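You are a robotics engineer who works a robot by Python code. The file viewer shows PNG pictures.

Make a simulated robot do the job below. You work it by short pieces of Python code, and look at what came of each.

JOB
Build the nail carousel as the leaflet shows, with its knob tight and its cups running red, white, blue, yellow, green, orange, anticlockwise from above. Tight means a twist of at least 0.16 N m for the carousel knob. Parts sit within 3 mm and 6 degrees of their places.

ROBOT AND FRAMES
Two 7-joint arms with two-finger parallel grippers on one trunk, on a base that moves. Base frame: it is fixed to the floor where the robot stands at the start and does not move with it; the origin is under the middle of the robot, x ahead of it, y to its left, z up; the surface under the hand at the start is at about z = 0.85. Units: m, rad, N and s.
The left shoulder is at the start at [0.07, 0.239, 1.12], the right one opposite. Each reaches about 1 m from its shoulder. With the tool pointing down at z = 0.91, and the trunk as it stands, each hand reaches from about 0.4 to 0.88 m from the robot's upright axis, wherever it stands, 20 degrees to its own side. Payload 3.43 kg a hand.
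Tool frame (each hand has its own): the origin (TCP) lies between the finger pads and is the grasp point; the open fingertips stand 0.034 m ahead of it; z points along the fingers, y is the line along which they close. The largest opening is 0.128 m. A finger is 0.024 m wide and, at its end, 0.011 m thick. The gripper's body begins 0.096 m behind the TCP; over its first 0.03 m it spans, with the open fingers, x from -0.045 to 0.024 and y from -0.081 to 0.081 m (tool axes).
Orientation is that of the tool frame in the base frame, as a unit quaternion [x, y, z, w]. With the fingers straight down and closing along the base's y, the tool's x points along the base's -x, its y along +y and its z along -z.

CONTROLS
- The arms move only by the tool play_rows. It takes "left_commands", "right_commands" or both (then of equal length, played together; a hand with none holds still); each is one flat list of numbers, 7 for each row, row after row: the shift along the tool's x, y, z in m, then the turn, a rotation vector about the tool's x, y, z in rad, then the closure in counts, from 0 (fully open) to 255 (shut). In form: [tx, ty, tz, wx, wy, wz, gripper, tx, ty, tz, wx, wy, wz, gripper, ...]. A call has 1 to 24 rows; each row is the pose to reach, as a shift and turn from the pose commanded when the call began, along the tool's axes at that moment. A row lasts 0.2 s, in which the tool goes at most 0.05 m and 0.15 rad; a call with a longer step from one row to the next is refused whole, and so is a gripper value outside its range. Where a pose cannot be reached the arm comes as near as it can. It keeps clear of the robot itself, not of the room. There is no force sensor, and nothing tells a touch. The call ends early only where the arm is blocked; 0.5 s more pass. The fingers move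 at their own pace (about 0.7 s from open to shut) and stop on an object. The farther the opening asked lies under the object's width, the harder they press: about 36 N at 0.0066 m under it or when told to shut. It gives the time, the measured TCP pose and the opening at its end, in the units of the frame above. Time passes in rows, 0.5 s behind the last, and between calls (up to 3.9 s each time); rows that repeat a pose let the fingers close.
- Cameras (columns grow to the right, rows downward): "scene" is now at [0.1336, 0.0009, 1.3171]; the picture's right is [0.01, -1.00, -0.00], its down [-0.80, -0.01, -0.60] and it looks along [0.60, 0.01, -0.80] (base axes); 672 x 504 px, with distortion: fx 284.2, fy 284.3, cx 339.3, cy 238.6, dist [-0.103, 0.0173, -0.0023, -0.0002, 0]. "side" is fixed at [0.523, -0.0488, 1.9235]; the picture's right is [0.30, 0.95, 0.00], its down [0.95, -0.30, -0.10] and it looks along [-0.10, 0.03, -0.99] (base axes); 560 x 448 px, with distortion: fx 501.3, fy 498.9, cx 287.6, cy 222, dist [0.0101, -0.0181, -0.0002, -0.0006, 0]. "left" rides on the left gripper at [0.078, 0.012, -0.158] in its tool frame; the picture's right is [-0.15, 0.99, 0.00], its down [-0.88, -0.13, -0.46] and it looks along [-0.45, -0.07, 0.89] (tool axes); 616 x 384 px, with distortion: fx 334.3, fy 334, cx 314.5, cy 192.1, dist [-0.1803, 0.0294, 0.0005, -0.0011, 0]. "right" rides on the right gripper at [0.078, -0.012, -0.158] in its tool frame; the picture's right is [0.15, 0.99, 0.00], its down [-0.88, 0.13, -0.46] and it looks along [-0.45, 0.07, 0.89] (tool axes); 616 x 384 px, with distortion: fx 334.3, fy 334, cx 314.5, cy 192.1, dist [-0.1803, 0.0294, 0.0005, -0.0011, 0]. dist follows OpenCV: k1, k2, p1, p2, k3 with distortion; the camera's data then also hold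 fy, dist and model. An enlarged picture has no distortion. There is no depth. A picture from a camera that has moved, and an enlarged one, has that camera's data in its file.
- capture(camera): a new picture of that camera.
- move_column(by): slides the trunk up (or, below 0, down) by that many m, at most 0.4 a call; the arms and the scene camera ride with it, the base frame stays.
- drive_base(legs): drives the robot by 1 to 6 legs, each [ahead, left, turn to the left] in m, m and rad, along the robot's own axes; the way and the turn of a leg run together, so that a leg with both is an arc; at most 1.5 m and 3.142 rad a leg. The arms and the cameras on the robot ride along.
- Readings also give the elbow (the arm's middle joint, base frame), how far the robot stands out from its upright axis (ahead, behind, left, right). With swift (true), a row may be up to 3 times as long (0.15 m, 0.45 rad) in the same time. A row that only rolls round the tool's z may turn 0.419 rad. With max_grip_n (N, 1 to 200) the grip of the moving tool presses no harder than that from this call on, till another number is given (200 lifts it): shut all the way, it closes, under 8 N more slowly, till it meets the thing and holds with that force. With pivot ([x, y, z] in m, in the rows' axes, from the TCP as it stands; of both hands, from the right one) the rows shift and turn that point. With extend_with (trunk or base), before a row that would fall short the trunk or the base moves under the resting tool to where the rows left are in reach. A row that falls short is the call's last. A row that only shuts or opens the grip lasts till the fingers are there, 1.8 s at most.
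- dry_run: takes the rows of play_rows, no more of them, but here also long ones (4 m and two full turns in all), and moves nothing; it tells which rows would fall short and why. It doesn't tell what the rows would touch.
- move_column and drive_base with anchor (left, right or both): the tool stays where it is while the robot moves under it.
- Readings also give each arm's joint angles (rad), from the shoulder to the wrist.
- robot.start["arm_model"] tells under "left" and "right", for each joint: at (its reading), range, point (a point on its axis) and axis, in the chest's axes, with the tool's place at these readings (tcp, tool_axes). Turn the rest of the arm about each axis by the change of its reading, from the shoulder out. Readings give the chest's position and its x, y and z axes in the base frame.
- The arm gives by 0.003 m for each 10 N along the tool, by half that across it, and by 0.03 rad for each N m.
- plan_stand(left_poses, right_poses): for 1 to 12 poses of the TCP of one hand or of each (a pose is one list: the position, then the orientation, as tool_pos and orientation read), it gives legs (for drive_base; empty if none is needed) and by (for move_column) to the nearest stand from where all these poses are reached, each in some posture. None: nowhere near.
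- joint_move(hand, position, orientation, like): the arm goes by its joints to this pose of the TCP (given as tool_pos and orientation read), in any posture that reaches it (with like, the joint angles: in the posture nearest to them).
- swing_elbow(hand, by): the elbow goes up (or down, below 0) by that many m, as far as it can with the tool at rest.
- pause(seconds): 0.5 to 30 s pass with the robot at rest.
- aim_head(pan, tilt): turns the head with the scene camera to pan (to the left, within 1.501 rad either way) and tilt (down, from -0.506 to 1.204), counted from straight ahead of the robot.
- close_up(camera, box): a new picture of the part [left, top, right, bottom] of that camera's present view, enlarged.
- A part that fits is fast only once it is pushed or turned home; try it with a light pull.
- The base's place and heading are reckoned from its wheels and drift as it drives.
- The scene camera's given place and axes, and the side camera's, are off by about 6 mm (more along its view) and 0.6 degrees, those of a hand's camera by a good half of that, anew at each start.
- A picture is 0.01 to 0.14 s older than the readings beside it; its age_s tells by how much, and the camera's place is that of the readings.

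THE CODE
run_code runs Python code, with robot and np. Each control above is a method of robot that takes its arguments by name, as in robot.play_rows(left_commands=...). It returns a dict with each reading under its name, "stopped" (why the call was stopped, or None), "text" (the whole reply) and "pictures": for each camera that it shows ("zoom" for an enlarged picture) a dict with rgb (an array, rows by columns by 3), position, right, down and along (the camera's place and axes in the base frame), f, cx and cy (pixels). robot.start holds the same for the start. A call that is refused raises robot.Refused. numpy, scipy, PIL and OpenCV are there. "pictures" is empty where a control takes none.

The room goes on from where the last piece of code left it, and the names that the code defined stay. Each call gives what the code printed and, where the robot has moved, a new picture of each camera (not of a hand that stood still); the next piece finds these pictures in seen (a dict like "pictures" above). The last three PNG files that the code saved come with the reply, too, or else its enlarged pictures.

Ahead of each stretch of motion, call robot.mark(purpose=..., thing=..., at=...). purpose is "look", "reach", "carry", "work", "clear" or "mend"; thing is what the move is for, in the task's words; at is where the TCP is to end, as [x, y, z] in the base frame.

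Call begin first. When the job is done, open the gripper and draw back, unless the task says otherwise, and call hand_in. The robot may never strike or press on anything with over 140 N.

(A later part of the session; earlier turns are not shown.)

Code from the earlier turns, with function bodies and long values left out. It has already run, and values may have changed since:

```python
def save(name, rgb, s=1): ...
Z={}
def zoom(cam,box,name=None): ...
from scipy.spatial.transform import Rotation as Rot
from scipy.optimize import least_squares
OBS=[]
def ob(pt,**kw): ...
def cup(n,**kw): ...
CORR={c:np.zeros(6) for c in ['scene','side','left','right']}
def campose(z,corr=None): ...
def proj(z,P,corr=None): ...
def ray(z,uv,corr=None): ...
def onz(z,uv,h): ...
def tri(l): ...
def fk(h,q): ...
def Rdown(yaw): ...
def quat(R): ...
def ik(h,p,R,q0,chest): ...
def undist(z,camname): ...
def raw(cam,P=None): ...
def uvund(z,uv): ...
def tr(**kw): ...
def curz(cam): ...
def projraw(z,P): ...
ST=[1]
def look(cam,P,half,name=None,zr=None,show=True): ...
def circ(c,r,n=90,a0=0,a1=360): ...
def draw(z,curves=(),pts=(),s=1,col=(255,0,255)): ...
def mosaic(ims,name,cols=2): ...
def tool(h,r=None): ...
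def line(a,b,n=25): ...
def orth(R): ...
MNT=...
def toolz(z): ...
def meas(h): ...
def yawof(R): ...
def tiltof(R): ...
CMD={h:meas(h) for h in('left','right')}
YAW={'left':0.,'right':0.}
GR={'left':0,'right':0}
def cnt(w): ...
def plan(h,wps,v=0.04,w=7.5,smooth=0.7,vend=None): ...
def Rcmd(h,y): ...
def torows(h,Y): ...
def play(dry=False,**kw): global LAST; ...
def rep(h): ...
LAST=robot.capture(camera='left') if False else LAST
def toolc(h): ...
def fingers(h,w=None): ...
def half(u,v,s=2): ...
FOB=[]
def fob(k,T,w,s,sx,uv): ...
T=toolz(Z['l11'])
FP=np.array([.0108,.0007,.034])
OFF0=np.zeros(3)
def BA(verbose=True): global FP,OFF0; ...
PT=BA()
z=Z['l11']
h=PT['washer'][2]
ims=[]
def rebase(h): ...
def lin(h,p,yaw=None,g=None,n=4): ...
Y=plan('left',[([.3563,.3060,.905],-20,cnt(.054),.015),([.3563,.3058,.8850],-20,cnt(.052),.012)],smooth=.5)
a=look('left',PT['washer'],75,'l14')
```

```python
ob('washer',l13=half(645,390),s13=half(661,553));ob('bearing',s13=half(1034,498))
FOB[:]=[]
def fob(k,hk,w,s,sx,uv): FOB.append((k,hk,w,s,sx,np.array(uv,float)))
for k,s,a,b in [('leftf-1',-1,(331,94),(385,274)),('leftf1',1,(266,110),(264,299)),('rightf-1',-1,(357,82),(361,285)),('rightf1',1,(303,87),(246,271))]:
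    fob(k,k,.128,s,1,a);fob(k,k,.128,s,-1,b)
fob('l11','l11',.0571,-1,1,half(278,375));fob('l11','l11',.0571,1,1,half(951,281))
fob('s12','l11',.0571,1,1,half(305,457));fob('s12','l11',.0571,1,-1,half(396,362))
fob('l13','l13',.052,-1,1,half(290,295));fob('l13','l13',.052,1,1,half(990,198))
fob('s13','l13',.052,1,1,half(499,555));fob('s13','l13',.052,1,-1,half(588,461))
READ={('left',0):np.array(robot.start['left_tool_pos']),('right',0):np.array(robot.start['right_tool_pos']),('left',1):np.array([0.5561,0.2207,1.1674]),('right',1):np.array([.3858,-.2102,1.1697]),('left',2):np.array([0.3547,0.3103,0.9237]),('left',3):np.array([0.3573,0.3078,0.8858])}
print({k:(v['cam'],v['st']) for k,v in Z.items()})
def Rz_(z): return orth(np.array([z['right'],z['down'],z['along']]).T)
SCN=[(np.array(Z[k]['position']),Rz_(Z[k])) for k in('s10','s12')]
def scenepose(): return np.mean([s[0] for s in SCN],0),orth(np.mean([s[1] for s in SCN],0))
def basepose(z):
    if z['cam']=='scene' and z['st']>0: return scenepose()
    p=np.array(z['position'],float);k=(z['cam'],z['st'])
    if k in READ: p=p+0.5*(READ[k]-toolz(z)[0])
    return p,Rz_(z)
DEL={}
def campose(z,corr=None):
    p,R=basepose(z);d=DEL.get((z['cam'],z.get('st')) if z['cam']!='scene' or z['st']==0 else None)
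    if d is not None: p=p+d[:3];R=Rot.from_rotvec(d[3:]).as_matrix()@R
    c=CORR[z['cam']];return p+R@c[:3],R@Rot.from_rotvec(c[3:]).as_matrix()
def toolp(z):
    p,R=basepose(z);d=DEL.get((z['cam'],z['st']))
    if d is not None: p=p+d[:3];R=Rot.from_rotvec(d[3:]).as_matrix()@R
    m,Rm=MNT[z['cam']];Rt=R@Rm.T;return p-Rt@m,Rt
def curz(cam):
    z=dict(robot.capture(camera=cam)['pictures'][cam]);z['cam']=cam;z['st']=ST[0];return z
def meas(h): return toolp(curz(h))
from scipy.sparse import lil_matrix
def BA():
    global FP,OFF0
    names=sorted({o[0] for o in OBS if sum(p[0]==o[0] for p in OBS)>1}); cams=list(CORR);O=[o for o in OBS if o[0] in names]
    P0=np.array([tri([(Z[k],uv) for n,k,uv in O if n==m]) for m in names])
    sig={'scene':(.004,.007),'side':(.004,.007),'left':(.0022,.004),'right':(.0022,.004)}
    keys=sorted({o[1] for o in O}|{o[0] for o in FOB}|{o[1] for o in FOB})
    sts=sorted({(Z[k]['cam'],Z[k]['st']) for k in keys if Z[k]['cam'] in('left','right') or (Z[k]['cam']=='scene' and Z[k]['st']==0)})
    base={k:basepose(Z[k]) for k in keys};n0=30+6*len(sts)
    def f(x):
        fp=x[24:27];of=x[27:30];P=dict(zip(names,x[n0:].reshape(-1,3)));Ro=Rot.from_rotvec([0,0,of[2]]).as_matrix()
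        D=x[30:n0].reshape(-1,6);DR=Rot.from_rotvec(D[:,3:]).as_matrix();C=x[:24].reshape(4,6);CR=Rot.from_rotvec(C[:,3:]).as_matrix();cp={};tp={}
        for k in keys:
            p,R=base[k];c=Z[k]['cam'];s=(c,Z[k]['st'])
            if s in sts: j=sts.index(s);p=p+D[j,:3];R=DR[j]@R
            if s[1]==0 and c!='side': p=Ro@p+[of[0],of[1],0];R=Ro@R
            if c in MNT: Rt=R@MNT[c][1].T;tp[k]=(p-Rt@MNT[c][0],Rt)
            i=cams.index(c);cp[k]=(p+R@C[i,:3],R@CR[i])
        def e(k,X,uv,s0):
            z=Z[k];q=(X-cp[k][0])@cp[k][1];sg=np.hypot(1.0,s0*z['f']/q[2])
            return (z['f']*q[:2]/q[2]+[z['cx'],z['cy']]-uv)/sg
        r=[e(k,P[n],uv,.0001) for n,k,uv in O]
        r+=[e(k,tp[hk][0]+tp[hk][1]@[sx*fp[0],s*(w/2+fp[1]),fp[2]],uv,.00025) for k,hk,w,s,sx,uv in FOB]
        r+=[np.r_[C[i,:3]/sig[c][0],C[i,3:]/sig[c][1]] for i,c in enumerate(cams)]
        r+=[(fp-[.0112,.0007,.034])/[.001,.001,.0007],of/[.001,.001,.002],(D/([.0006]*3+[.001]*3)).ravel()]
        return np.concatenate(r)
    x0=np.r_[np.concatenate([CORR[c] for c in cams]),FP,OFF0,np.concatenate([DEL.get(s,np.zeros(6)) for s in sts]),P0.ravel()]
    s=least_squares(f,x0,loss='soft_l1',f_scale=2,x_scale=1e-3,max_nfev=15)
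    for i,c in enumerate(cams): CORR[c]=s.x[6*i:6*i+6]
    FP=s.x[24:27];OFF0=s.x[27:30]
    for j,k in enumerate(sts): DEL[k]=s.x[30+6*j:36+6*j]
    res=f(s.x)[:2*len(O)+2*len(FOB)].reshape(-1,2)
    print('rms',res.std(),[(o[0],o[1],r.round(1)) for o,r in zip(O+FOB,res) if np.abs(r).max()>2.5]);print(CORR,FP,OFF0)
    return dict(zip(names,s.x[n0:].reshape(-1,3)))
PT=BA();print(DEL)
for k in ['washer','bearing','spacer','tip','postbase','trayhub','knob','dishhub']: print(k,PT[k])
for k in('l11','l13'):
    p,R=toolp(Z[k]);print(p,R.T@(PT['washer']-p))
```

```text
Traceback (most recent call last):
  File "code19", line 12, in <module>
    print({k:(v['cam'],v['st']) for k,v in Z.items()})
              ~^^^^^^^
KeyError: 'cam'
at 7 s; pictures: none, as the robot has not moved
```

```python
for k in Z: Z[k].setdefault('cam',{'s':'scene','t':'side','r':'right','l':'left'}[k[0]])
print({k:(v['cam'],v['st']) for k,v in Z.items()})
def Rz_(z): return orth(np.array([z['right'],z['down'],z['along']]).T)
SCN=[(np.array(Z[k]['position']),Rz_(Z[k])) for k in('s10','s12')]
def scenepose(): return np.mean([s[0] for s in SCN],0),orth(np.mean([s[1] for s in SCN],0))
def basepose(z):
    if z['cam']=='scene' and z['st']>0: return scenepose()
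    p=np.array(z['position'],float);k=(z['cam'],z['st'])
    if k in READ: p=p+0.5*(READ[k]-toolz(z)[0])
    return p,Rz_(z)
DEL={}
def campose(z,corr=None):
    p,R=basepose(z);d=DEL.get((z['cam'],z.get('st')) if z['cam']!='scene' or z['st']==0 else None)
    if d is not None: p=p+d[:3];R=Rot.from_rotvec(d[3:]).as_matrix()@R
    c=CORR[z['cam']];return p+R@c[:3],R@Rot.from_rotvec(c[3:]).as_matrix()
def toolp(z):
    p,R=basepose(z);d=DEL.get((z['cam'],z['st']))
    if d is not None: p=p+d[:3];R=Rot.from_rotvec(d[3:]).as_matrix()@R
    m,Rm=MNT[z['cam']];Rt=R@Rm.T;return p-Rt@m,Rt
def curz(cam):
    z=dict(robot.capture(camera=cam)['pictures'][cam]);z['cam']=cam;z['st']=ST[0];return z
def meas(h): return toolp(curz(h))
def BA():
    global FP,OFF0
    names=sorted({o[0] for o in OBS if sum(p[0]==o[0] for p in OBS)>1}); cams=list(CORR);O=[o for o in OBS if o[0] in names]
    P0=np.array([tri([(Z[k],uv) for n,k,uv in O if n==m]) for m in names])
    sig={'scene':(.004,.007),'side':(.004,.007),'left':(.0022,.004),'right':(.0022,.004)}
    keys=sorted({o[1] for o in O}|{o[0] for o in FOB}|{o[1] for o in FOB})
    sts=sorted({(Z[k]['cam'],Z[k]['st']) for k in keys if Z[k]['cam'] in('left','right') or (Z[k]['cam']=='scene' and Z[k]['st']==0)})
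    base={k:basepose(Z[k]) for k in keys};n0=30+6*len(sts)
    def f(x):
        fp=x[24:27];of=x[27:30];P=dict(zip(names,x[n0:].reshape(-1,3)));Ro=Rot.from_rotvec([0,0,of[2]]).as_matrix()
        D=x[30:n0].reshape(-1,6);DR=Rot.from_rotvec(D[:,3:]).as_matrix();C=x[:24].reshape(4,6);CR=Rot.from_rotvec(C[:,3:]).as_matrix();cp={};tp={}
        for k in keys:
            p,R=base[k];c=Z[k]['cam'];s=(c,Z[k]['st'])
            if s in sts: j=sts.index(s);p=p+D[j,:3];R=DR[j]@R
            if s[1]==0 and c!='side': p=Ro@p+[of[0],of[1],0];R=Ro@R
            if c in MNT: Rt=R@MNT[c][1].T;tp[k]=(p-Rt@MNT[c][0],Rt)
            i=cams.index(c);cp[k]=(p+R@C[i,:3],R@CR[i])
        def e(k,X,uv,s0):
            z=Z[k];q=(X-cp[k][0])@cp[k][1];sg=np.hypot(1.0,s0*z['f']/q[2])
            return (z['f']*q[:2]/q[2]+[z['cx'],z['cy']]-uv)/sg
        r=[e(k,P[n],uv,.0001) for n,k,uv in O]
        r+=[e(k,tp[hk][0]+tp[hk][1]@[sx*fp[0],s*(w/2+fp[1]),fp[2]],uv,.00025) for k,hk,w,s,sx,uv in FOB]
        r+=[np.r_[C[i,:3]/sig[c][0],C[i,3:]/sig[c][1]] for i,c in enumerate(cams)]
        r+=[(fp-[.0112,.0007,.034])/[.001,.001,.0007],of/[.001,.001,.002],(D/([.0006]*3+[.001]*3)).ravel()]
        return np.concatenate(r)
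    x0=np.r_[np.concatenate([CORR[c] for c in cams]),FP,OFF0,np.concatenate([DEL.get(s,np.zeros(6)) for s in sts]),P0.ravel()]
    s=least_squares(f,x0,loss='soft_l1',f_scale=2,x_scale=1e-3,max_nfev=15)
    for i,c in enumerate(cams): CORR[c]=s.x[6*i:6*i+6]
    FP=s.x[24:27];OFF0=s.x[27:30]
    for j,k in enumerate(sts): DEL[k]=s.x[30+6*j:36+6*j]
    res=f(s.x)[:2*len(O)+2*len(FOB)].reshape(-1,2)
    print('rms',res.std(),[(o[0],o[1],r.round(1)) for o,r in zip(O+FOB,res) if np.abs(r).max()>2.5]);print(CORR,FP,OFF0)
    return dict(zip(names,s.x[n0:].reshape(-1,3)))
PT=BA();print(DEL)
for k in ['washer','bearing','spacer','tip','postbase','trayhub','knob','dishhub']: print(k,PT[k])
for k in('l11','l13'):
    p,R=toolp(Z[k]);print(p,R.T@(PT['washer']-p))
```

```text
{'s1': ('scene', 0), 's2': ('scene', 0), 's3': ('scene', 0), 't1': ('side', 0), 't2': ('side', 0), 't3': ('side', 0), 't4': ('side', 0), 's4': ('scene', 0), 'r1': ('right', 0), 'r2': ('right', 0), 'r3': ('right', 0), 'l1': ('left', 0), 's5': ('scene', 0), 'r4': ('right', 0), 's6': ('scene', 0), 'r5': ('right', 0), 't5': ('side', 0), 's10': ('scene', 1), 's11': ('scene', 1), 'l10': ('left', 1), 'leftf-1': ('left', 1), 'leftf1': ('left', 1), 'rightf-1': ('right', 1), 'rightf1': ('right', 1), 'l11': ('left', 2), 's12': ('scene', 2), 'l12': ('left', 2), 'l13': ('left', 3), 's13': ('scene', 3), 'l14': ('left', 3)}
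rms 0.7124396608005468 [('tip', 't2', array([-0.3, -2.8]))]
{'scene': array([ 0.0041,  0.0043, -0.0007,  0.0011,  0.0063, -0.0071]), 'side': array([ 0.0024, -0.0029, -0.0002, -0.0057,  0.0033, -0.0009]), 'left': array([-0.0044, -0.0011, -0.0028,  0.0008,  0.0032,  0.0006]), 'right': array([ 0.0001, -0.    ,  0.0019,  0.0024,  0.0035, -0.0025])} [0.0116 0.0009 0.034 ] [-0.0007  0.      0.0003]
{('left', 0): array([-0.0001,  0.0001, -0.0003,  0.0003,  0.    , -0.0006]), ('left', 1): array([ 0.0001,  0.0002, -0.0001,  0.0003, -0.0001,  0.    ]), ('left', 2): array([ 0.0005,  0.0005, -0.0001,  0.0001, -0.    ,  0.0006]), ('left', 3): array([-0.0003, -0.0006,  0.0003, -0.0003,  0.0001, -0.0002]), ('right', 0): array([-0.    , -0.0001,  0.0002,  0.0001,  0.0001,  0.    ]), ('right', 1): array([ 0., -0.,  0.,  0.,  0., -0.]), ('scene', 0): array([-0.0001,  0.0001, -0.0002, -0.0004,  0.0001,  0.0005])}
washer [0.3562 0.3067 0.8552]
bearing [0.3695 0.2429 0.8551]
spacer [0.3603 0.1789 0.8938]
tip [0.4269 0.052  1.0125]
postbase [0.4275 0.0528 0.8842]
trayhub [0.5273 0.2522 0.8894]
knob [ 0.5954 -0.0014  0.8752]
dishhub [0.5672 0.075  0.8631]
[0.3558 0.3104 0.9236] [-0.0017 -0.0036  0.0684]
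[0.3576 0.3072 0.8867] [ 0.001  -0.0009  0.0316]
at 7 s; pictures: none, as the robot has not moved
```

```python
def shiftcmd(h,d): CMD[h]=(CMD[h][0]+np.array(d),CMD[h][1])
shiftcmd('left',[.0012,.001,.001])
_rep=rep
def rep(h):
    READ[(h,ST[0])]=np.array(LAST[h+'_tool_pos'])
    p,R=meas(h);print(h,'t',LAST['clock'],'pos',p,'err mm',((p-CMD[h][0])*1e3).round(1),'yaw',round(yawof(R),2),'tilt',tiltof(R),'w',LAST[h+'_grip_width'],'q',LAST[h+'_joint angles'],'chest z',LAST['chest position'][2])
    if 'scene'!=h:
        z=curz('scene');SCN.append((np.array(z['position']),Rz_(z)))
p=CMD['left'][0]+[-.001,-.0004,-.002]
Y=np.array([np.r_[p,-20,cnt(.049)],np.r_[p,-20,cnt(.049)],np.r_[p,-20,255]])
r=play(left=Y,max_grip_n=20)
a=look('left',PT['washer'],75,'l15');save('a.png',draw(a,fingers('left'),pts=[PT['washer']],s=1))
```

```text
left t 9.2 pos [0.3562 0.306  0.8843] err mm [-0.3 -0.4  0.3] yaw -19.98 tilt [-0.0032  0.0002] w 0.0394 q [1.684, 1.098, -1.705, 2.3, -1.555, 1.511, -2.29] chest z 1.1207
at 9 s; pictures: scene, left, side, a.png
```

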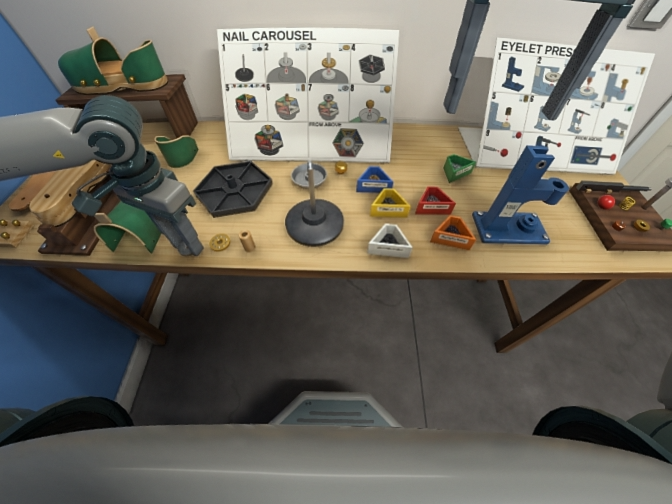

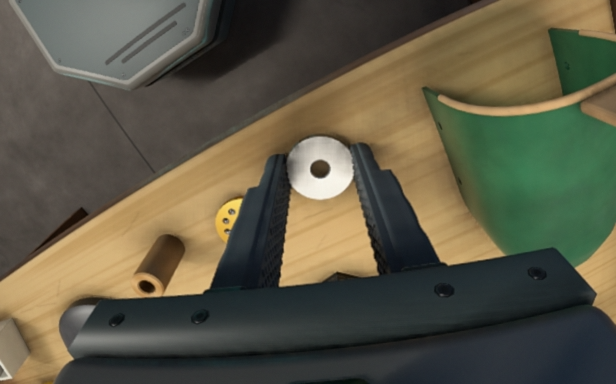

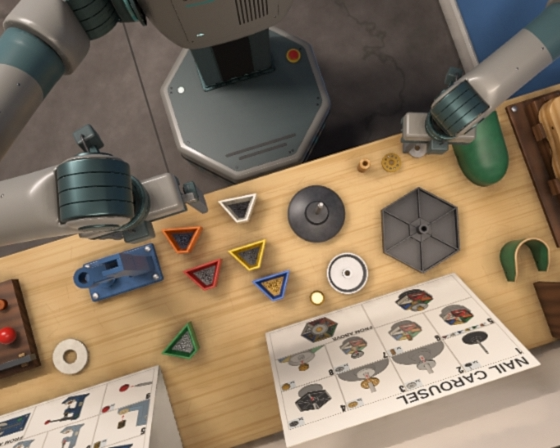

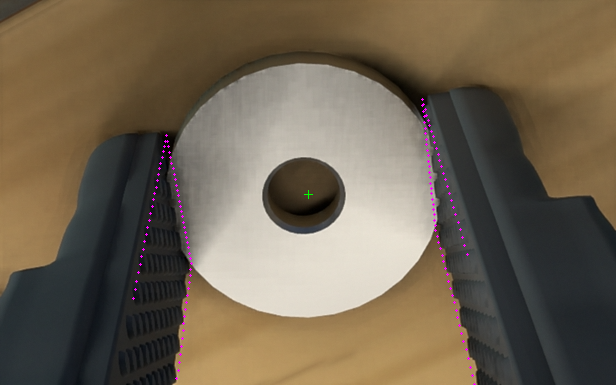

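```python
POST=np.array([.4271,.0523])
robot.mark(purpose="carry",thing="washer",at=[.427,.052,.924])
p0=CMD['left'][0]
Y=plan('left',[(p0+[0,0,.04],-20,255,.025),([.385,.20,1.06],-20,255),([.422,.07,1.08],-20,255),([*POST,1.072],-20,255,.015),([*POST,1.057],-20,255,.01)]);print(Y)
r=play(left=Y)
def hover(h,n,hz=1.012):
    T=np.r_[POST,1.0125];B=np.r_[POST,.8842]
    a=look(h,np.r_[POST,hz-.03],80,h[0]+n);save('a.png',draw(a,[circ(B,.022,40),circ(B,.005,12),circ(T,.003,12)],s=2))
    a=look('scene',np.r_[POST,hz],56,'s'+n);save('b.png',draw(a,fingers(h)+[circ(T,.003,12)],s=2))
hover('left','20')
```

```text
[[  0.3565   0.3062   0.8944 -20.     255.    ]
 [  0.3573   0.3036   0.9144 -20.     255.    ]
 [  0.3604   0.2917   0.9404 -20.     255.    ]
 [  0.366    0.2711   0.969  -20.     255.    ]
 [  0.372    0.2484   0.9981 -20.     255.    ]
 [  0.3782   0.2254   1.0267 -20.     255.    ]
 [  0.3852   0.1998   1.0507 -20.     255.    ]
 [  0.394    0.1683   1.0637 -20.     255.    ]
 [  0.404    0.1333   1.0702 -20.     255.    ]
 [  0.4138   0.0989   1.0751 -20.     255.    ]
 [  0.4214   0.072    1.0765 -20.     255.    ]
 [  0.4255   0.0578   1.0722 -20.     255.    ]
 [  0.4269   0.053    1.0648 -20.     255.    ]
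 [  0.4271   0.0523   1.059  -20.     255.    ]
 [  0.4271   0.0523   1.057  -20.     255.    ]]
left t 13.5 pos [0.4283 0.051  1.0569] err mm [ 1.2 -1.3 -0.1] yaw -19.94 tilt [-0.0043  0.0022] w 0.0394 q [1.951, 0.414, -1.573, 1.861, -1.196, 1.614, -2.035] chest z 1.1183
at 14 s; pictures: scene, left, side, a.png, b.png
```

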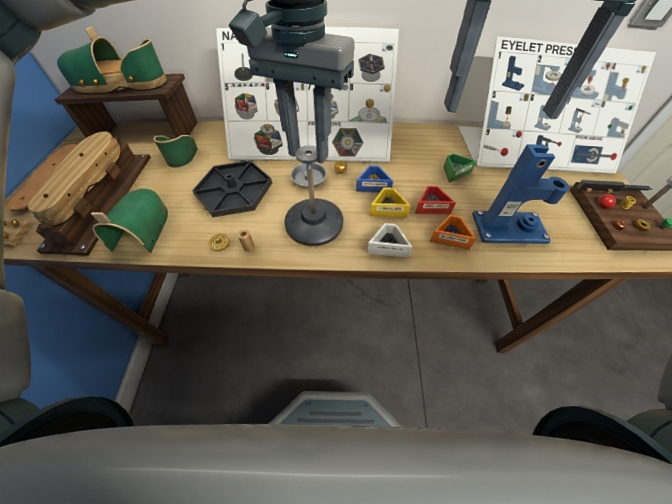

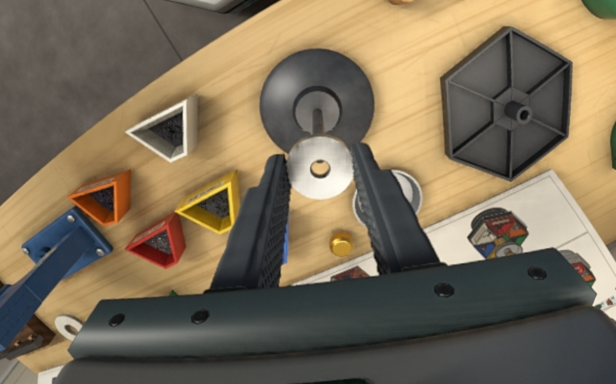

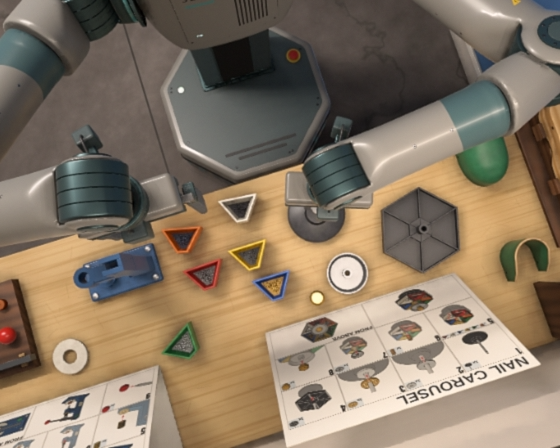

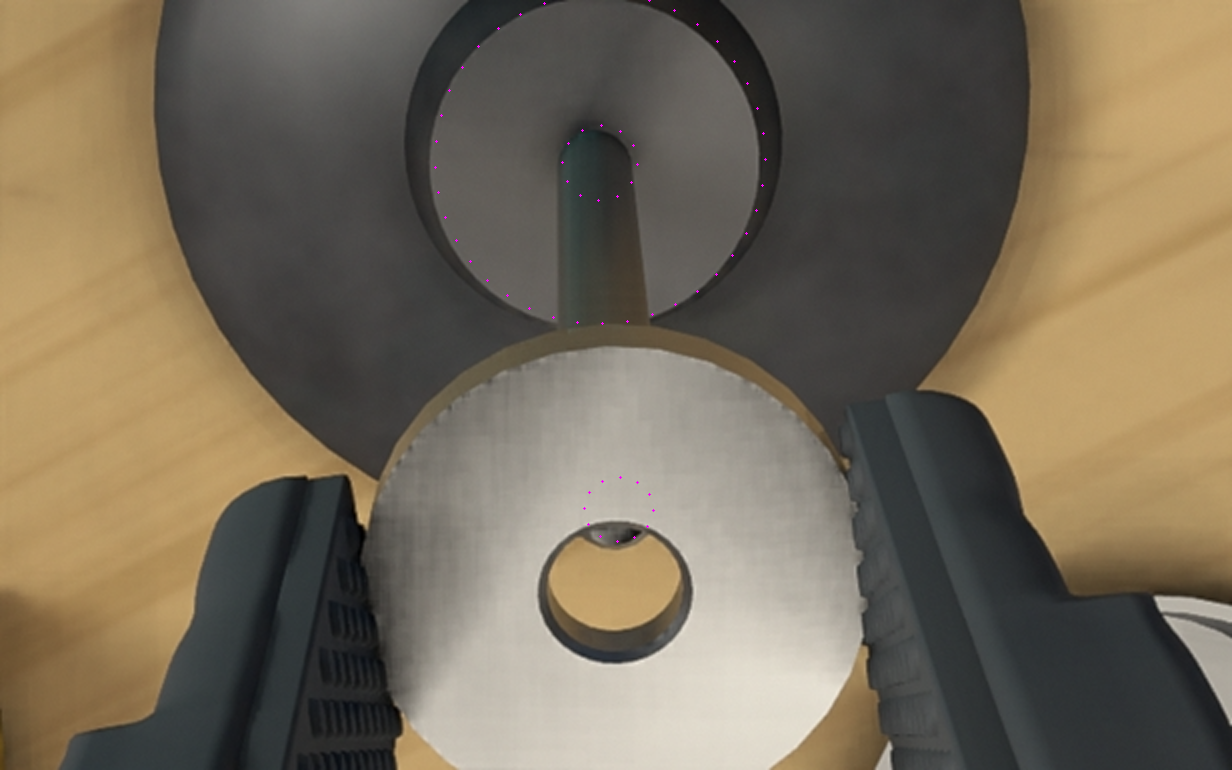

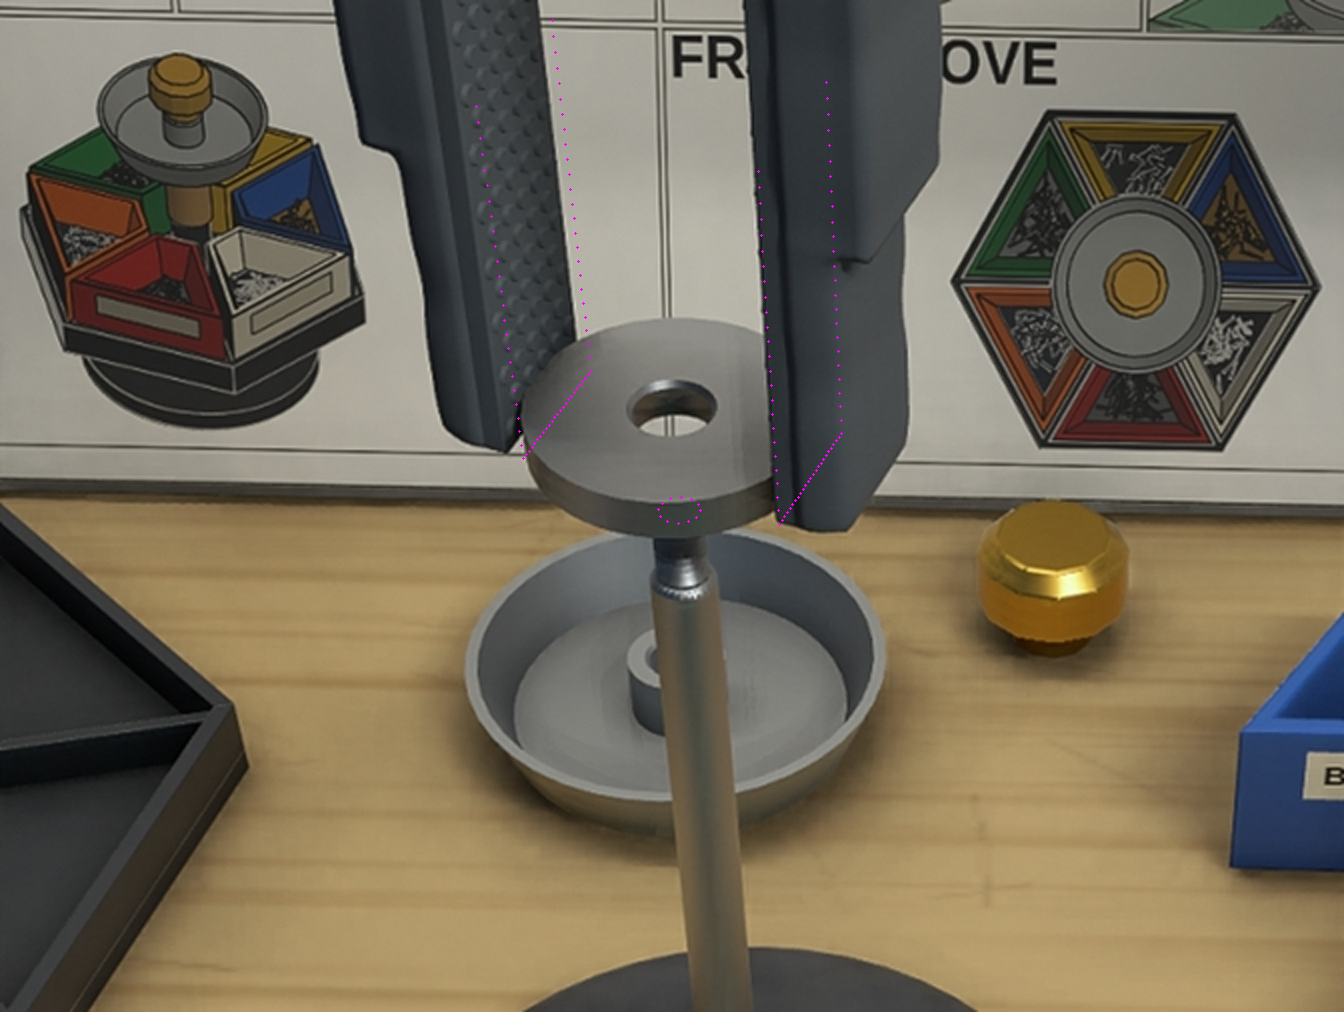

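```python
def intool(z,uv,tz):
    p,R=toolp(z);o,d=ray(z,uv);o=R.T@(o-p);d=R.T@d;return o+d*(tz-o[2])/d[2]
z=Z['l20'];p,R=toolp(z)
hole=intool(z,half(615,591),.0292);print('hole tool',hole,'world',p+R@hole)
pb=onz(z,half(595,163),.8842);print('post base',pb,'offset',pb-(p+R@hole))
print('tip edge',onz(z,half(616,548),1.0115))
s=Z['s20'];print('scene hole',onz(s,half(672,408),(p+R@hole)[2]),'shoulder',tri([(s,half(684,588)),(z,proj(z,np.r_[pb[:2],1.0]))]))
for uv in [(687,640),(720,1000)]:
    o,d=ray(s,half(*uv));print(o+d*(.4271-o[0])/d[0])
print([ (a[0]) for a in SCN])
print(proj(s,PT['knob'])*2)
a=look('left',PT['trayhub'],110,'l21');save('a.png',draw(a,pts=[PT['trayhub']]+[PT['tray%d'%i] for i in range(6)],s=2))
a=look('left',[.44,-.15,.888],110,'l22');save('b.png',draw(a,pts=[PT[k] for k in PT if k[-2:] in('FL','FR','BL','BR')],s=2))
```

```text
hole tool [0.0001 0.     0.0292] world [0.428  0.0511 1.0277]
post base [0.4268 0.0517 0.8842] offset [-0.0012  0.0006 -0.1435]
tip edge [0.4306 0.0502 1.0115]
scene hole [0.4301 0.0524 1.0277] shoulder [0.427  0.0521 0.9988]
[0.4271 0.053  0.9887]
[0.4271 0.0531 0.9119]
[array([0.0406, 0.0009, 1.3172]), array([0.0399, 0.0017, 1.3177]), array([0.0399, 0.0018, 1.3177]), array([0.0407, 0.0003, 1.3158])]
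[1053.939   543.7997]
at 14 s; pictures: a.png, b.png
```

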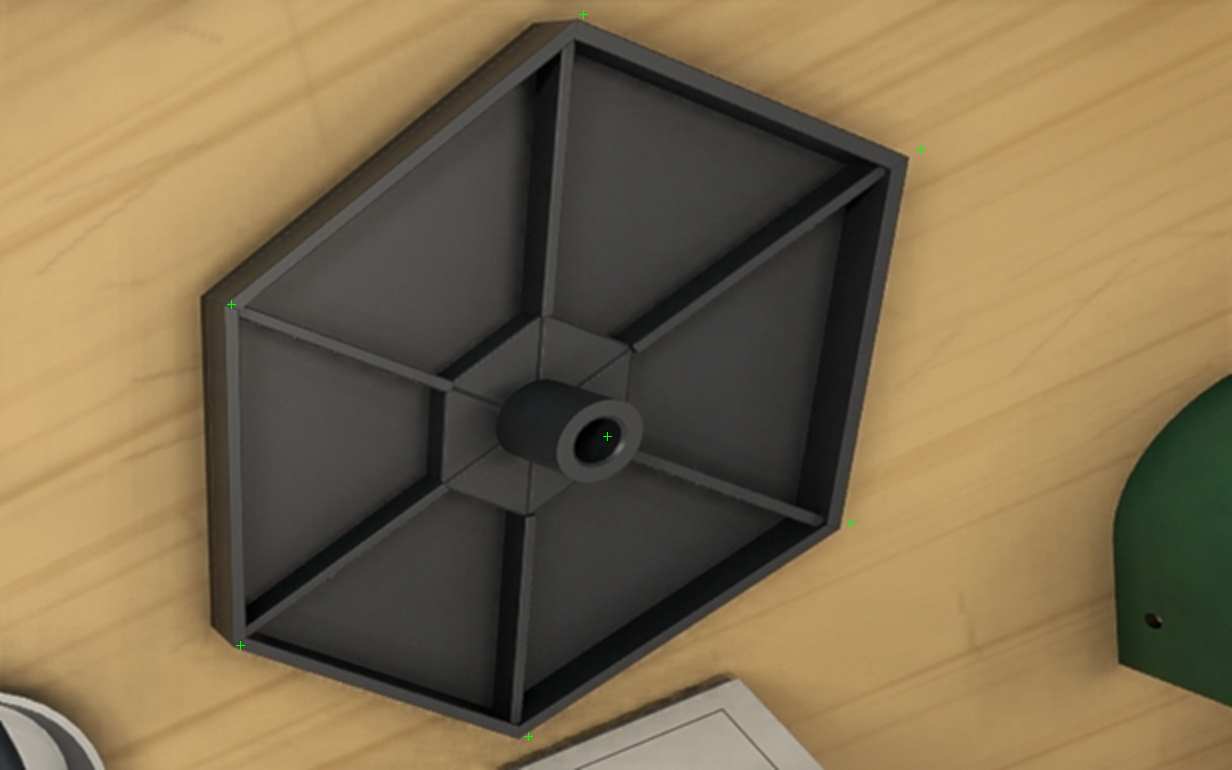

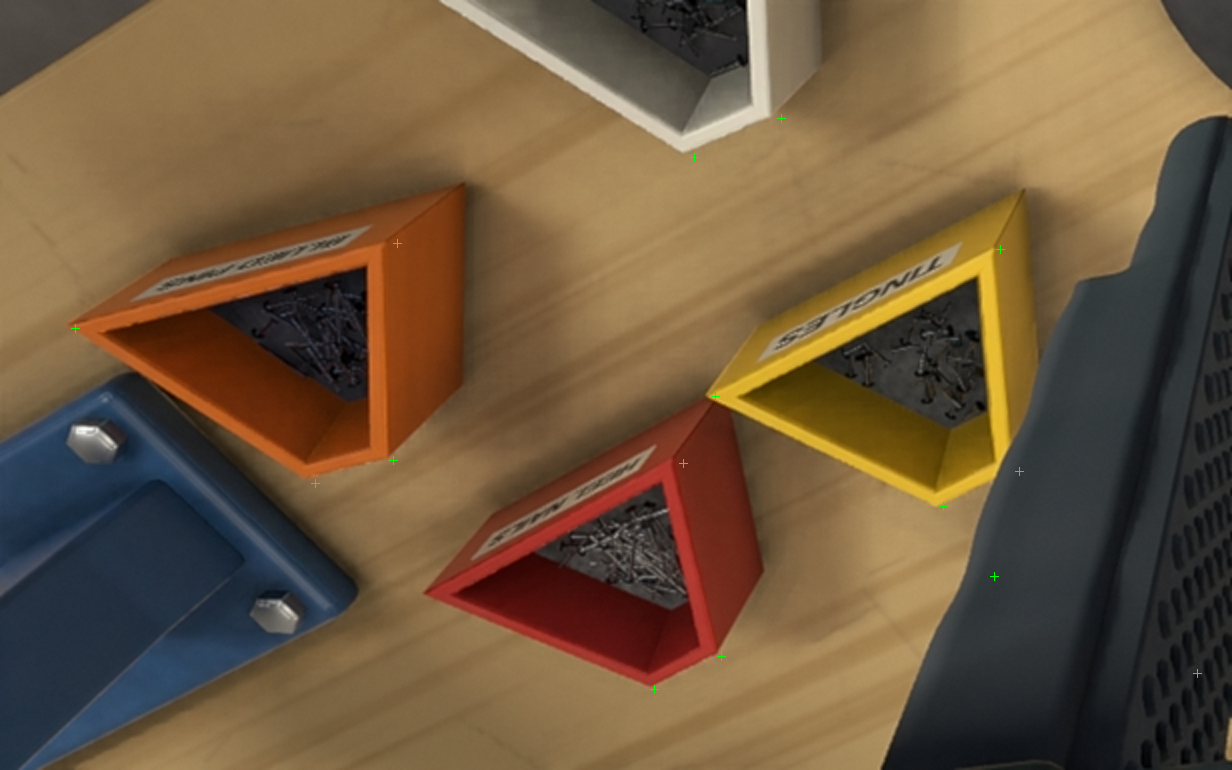

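```python
ob('postbase',l20=half(595,163));ob('trayhub',l21=half(599,441))
for i,uv in enumerate([(577,19),(909,157),(839,529),(520,739),(233,645),(223,304)]): ob('tray%d'%i,l21=half(*uv))
for n,uv in dict(orangeFL=(385,241),orangeFR=(68,325),orangeBR=(308,479),orangeBL=(389,458),redFL=(673,458),redFR=(424,593),redBR=(650,687),redBL=(717,654),yellowFL=(994,247),yellowFR=(707,397),yellowBR=(937,506),whiteBR=(683,153),whiteBL=(771,117)).items(): ob(n,l22=half(*uv))
shiftcmd('left',[.0012,-.0012,0])
P=np.array([.4271,.0518])
Y=plan('left',[([*P,1.052],-20,255,.005),([*P,1.022],-20,255,.007)],smooth=.4);print(Y)
r=play(left=Y)
hover('left','23',1.0)
```

```text
[[  0.4277   0.0514   1.0544 -20.     255.    ]
 [  0.4271   0.0518   1.0493 -20.     255.    ]
 [  0.4271   0.0518   1.043  -20.     255.    ]
 [  0.4271   0.0518   1.0366 -20.     255.    ]
 [  0.4271   0.0518   1.0302 -20.     255.    ]
 [  0.4271   0.0518   1.0243 -20.     255.    ]
 [  0.4271   0.0518   1.022  -20.     255.    ]]
left t 15.2 pos [0.4272 0.0521 1.0239] err mm [0.1 0.3 1.9] yaw -19.83 tilt [0.0007 0.0049] w 0.0394 q [1.902, 0.419, -1.595, 1.902, -1.251, 1.578, -2.007] chest z 1.1183
at 15 s; pictures: scene, left, side, a.png, b.png
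```

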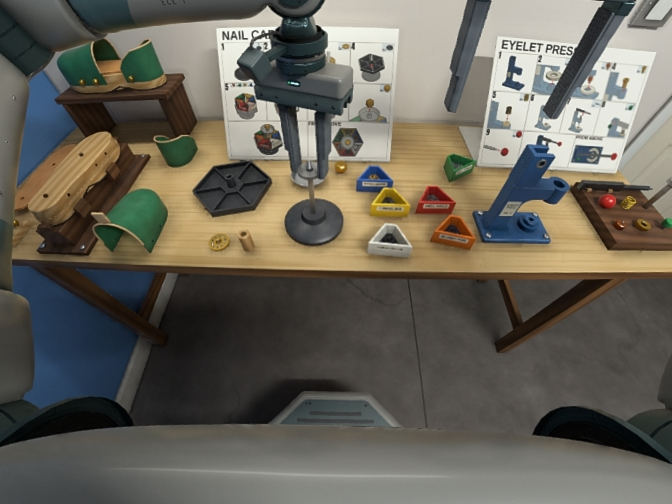

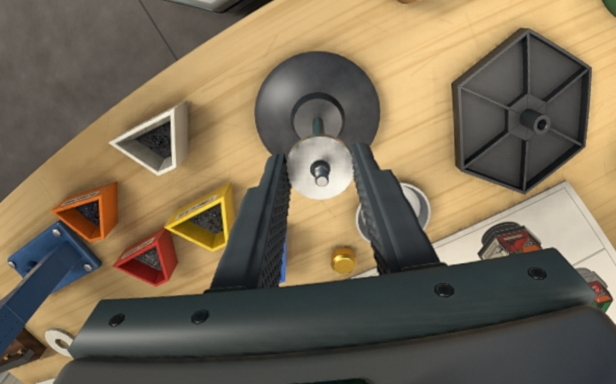

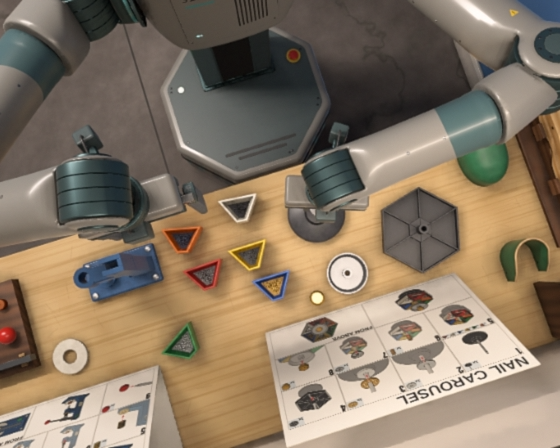

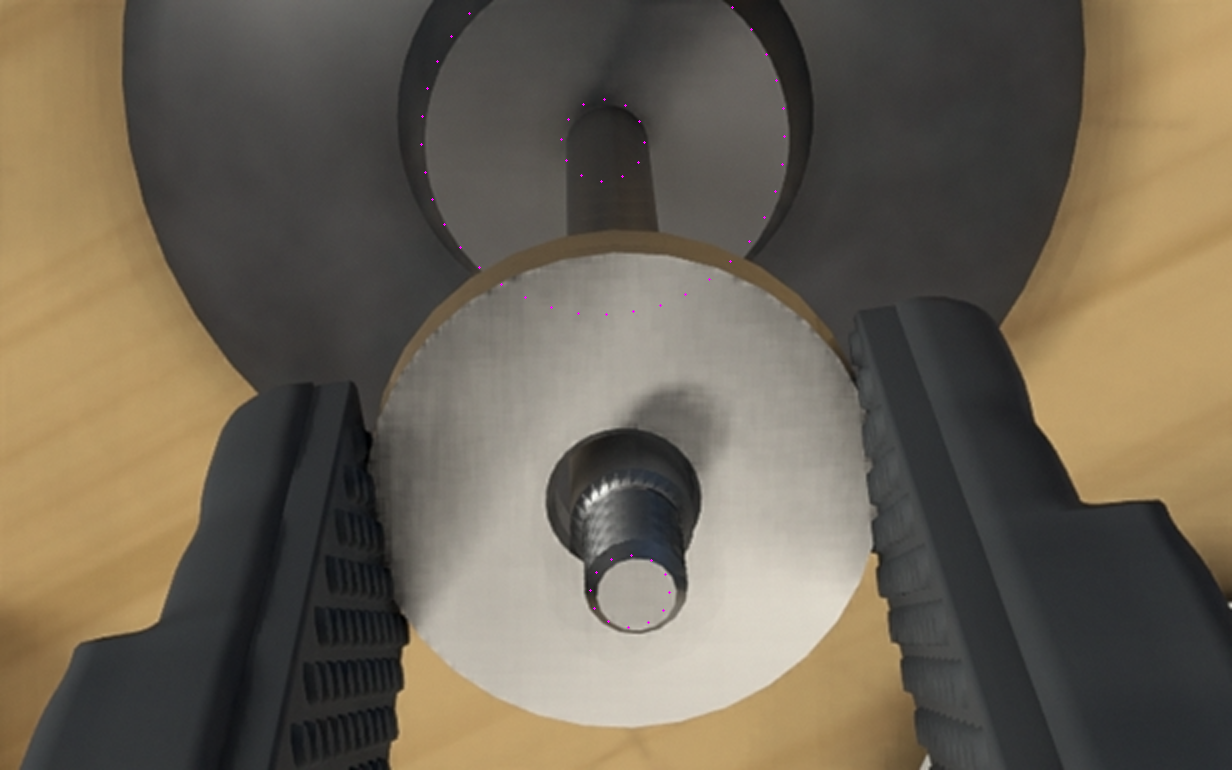

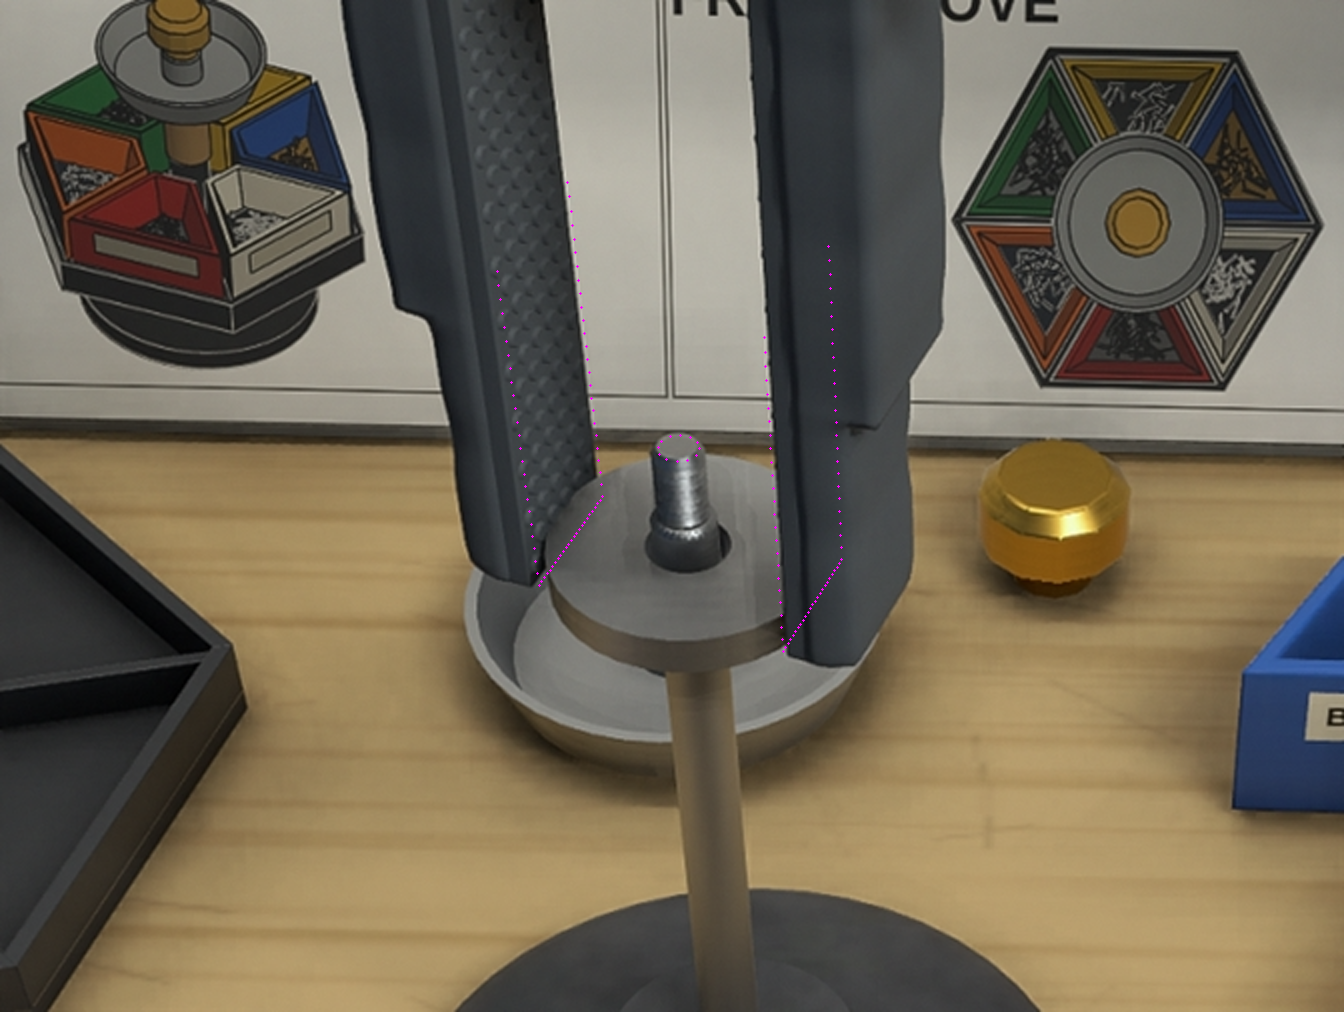

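```python
ob('tip',l23=half(636,594),s23=half(678,448));ob('postbase',l23=half(607,143))
P=np.array([.4272,.0522])
Y=plan('left',[([*P,.935],-20,255,.018),([*P,.9197],-20,255,.007)],smooth=.5)
r=play(left=Y)
a=look('left',np.r_[POST,.95],110,'l24');save('a.png',draw(a,s=1))
a=look('scene',np.r_[POST,.95],75,'s24');save('b.png',draw(a,[circ(np.r_[POST,.8842],.022,40)],s=2))
```

```text
left t 17.4 pos [0.4279 0.0521 0.9208] err mm [ 0.7 -0.1  1.1] yaw -19.91 tilt [ 0.0019 -0.0009] w 0.0394 q [1.773, 0.424, -1.707, 1.972, -1.428, 1.449, -1.962] chest z 1.1161
at 17 s; pictures: scene, left, side, a.png, b.png
```

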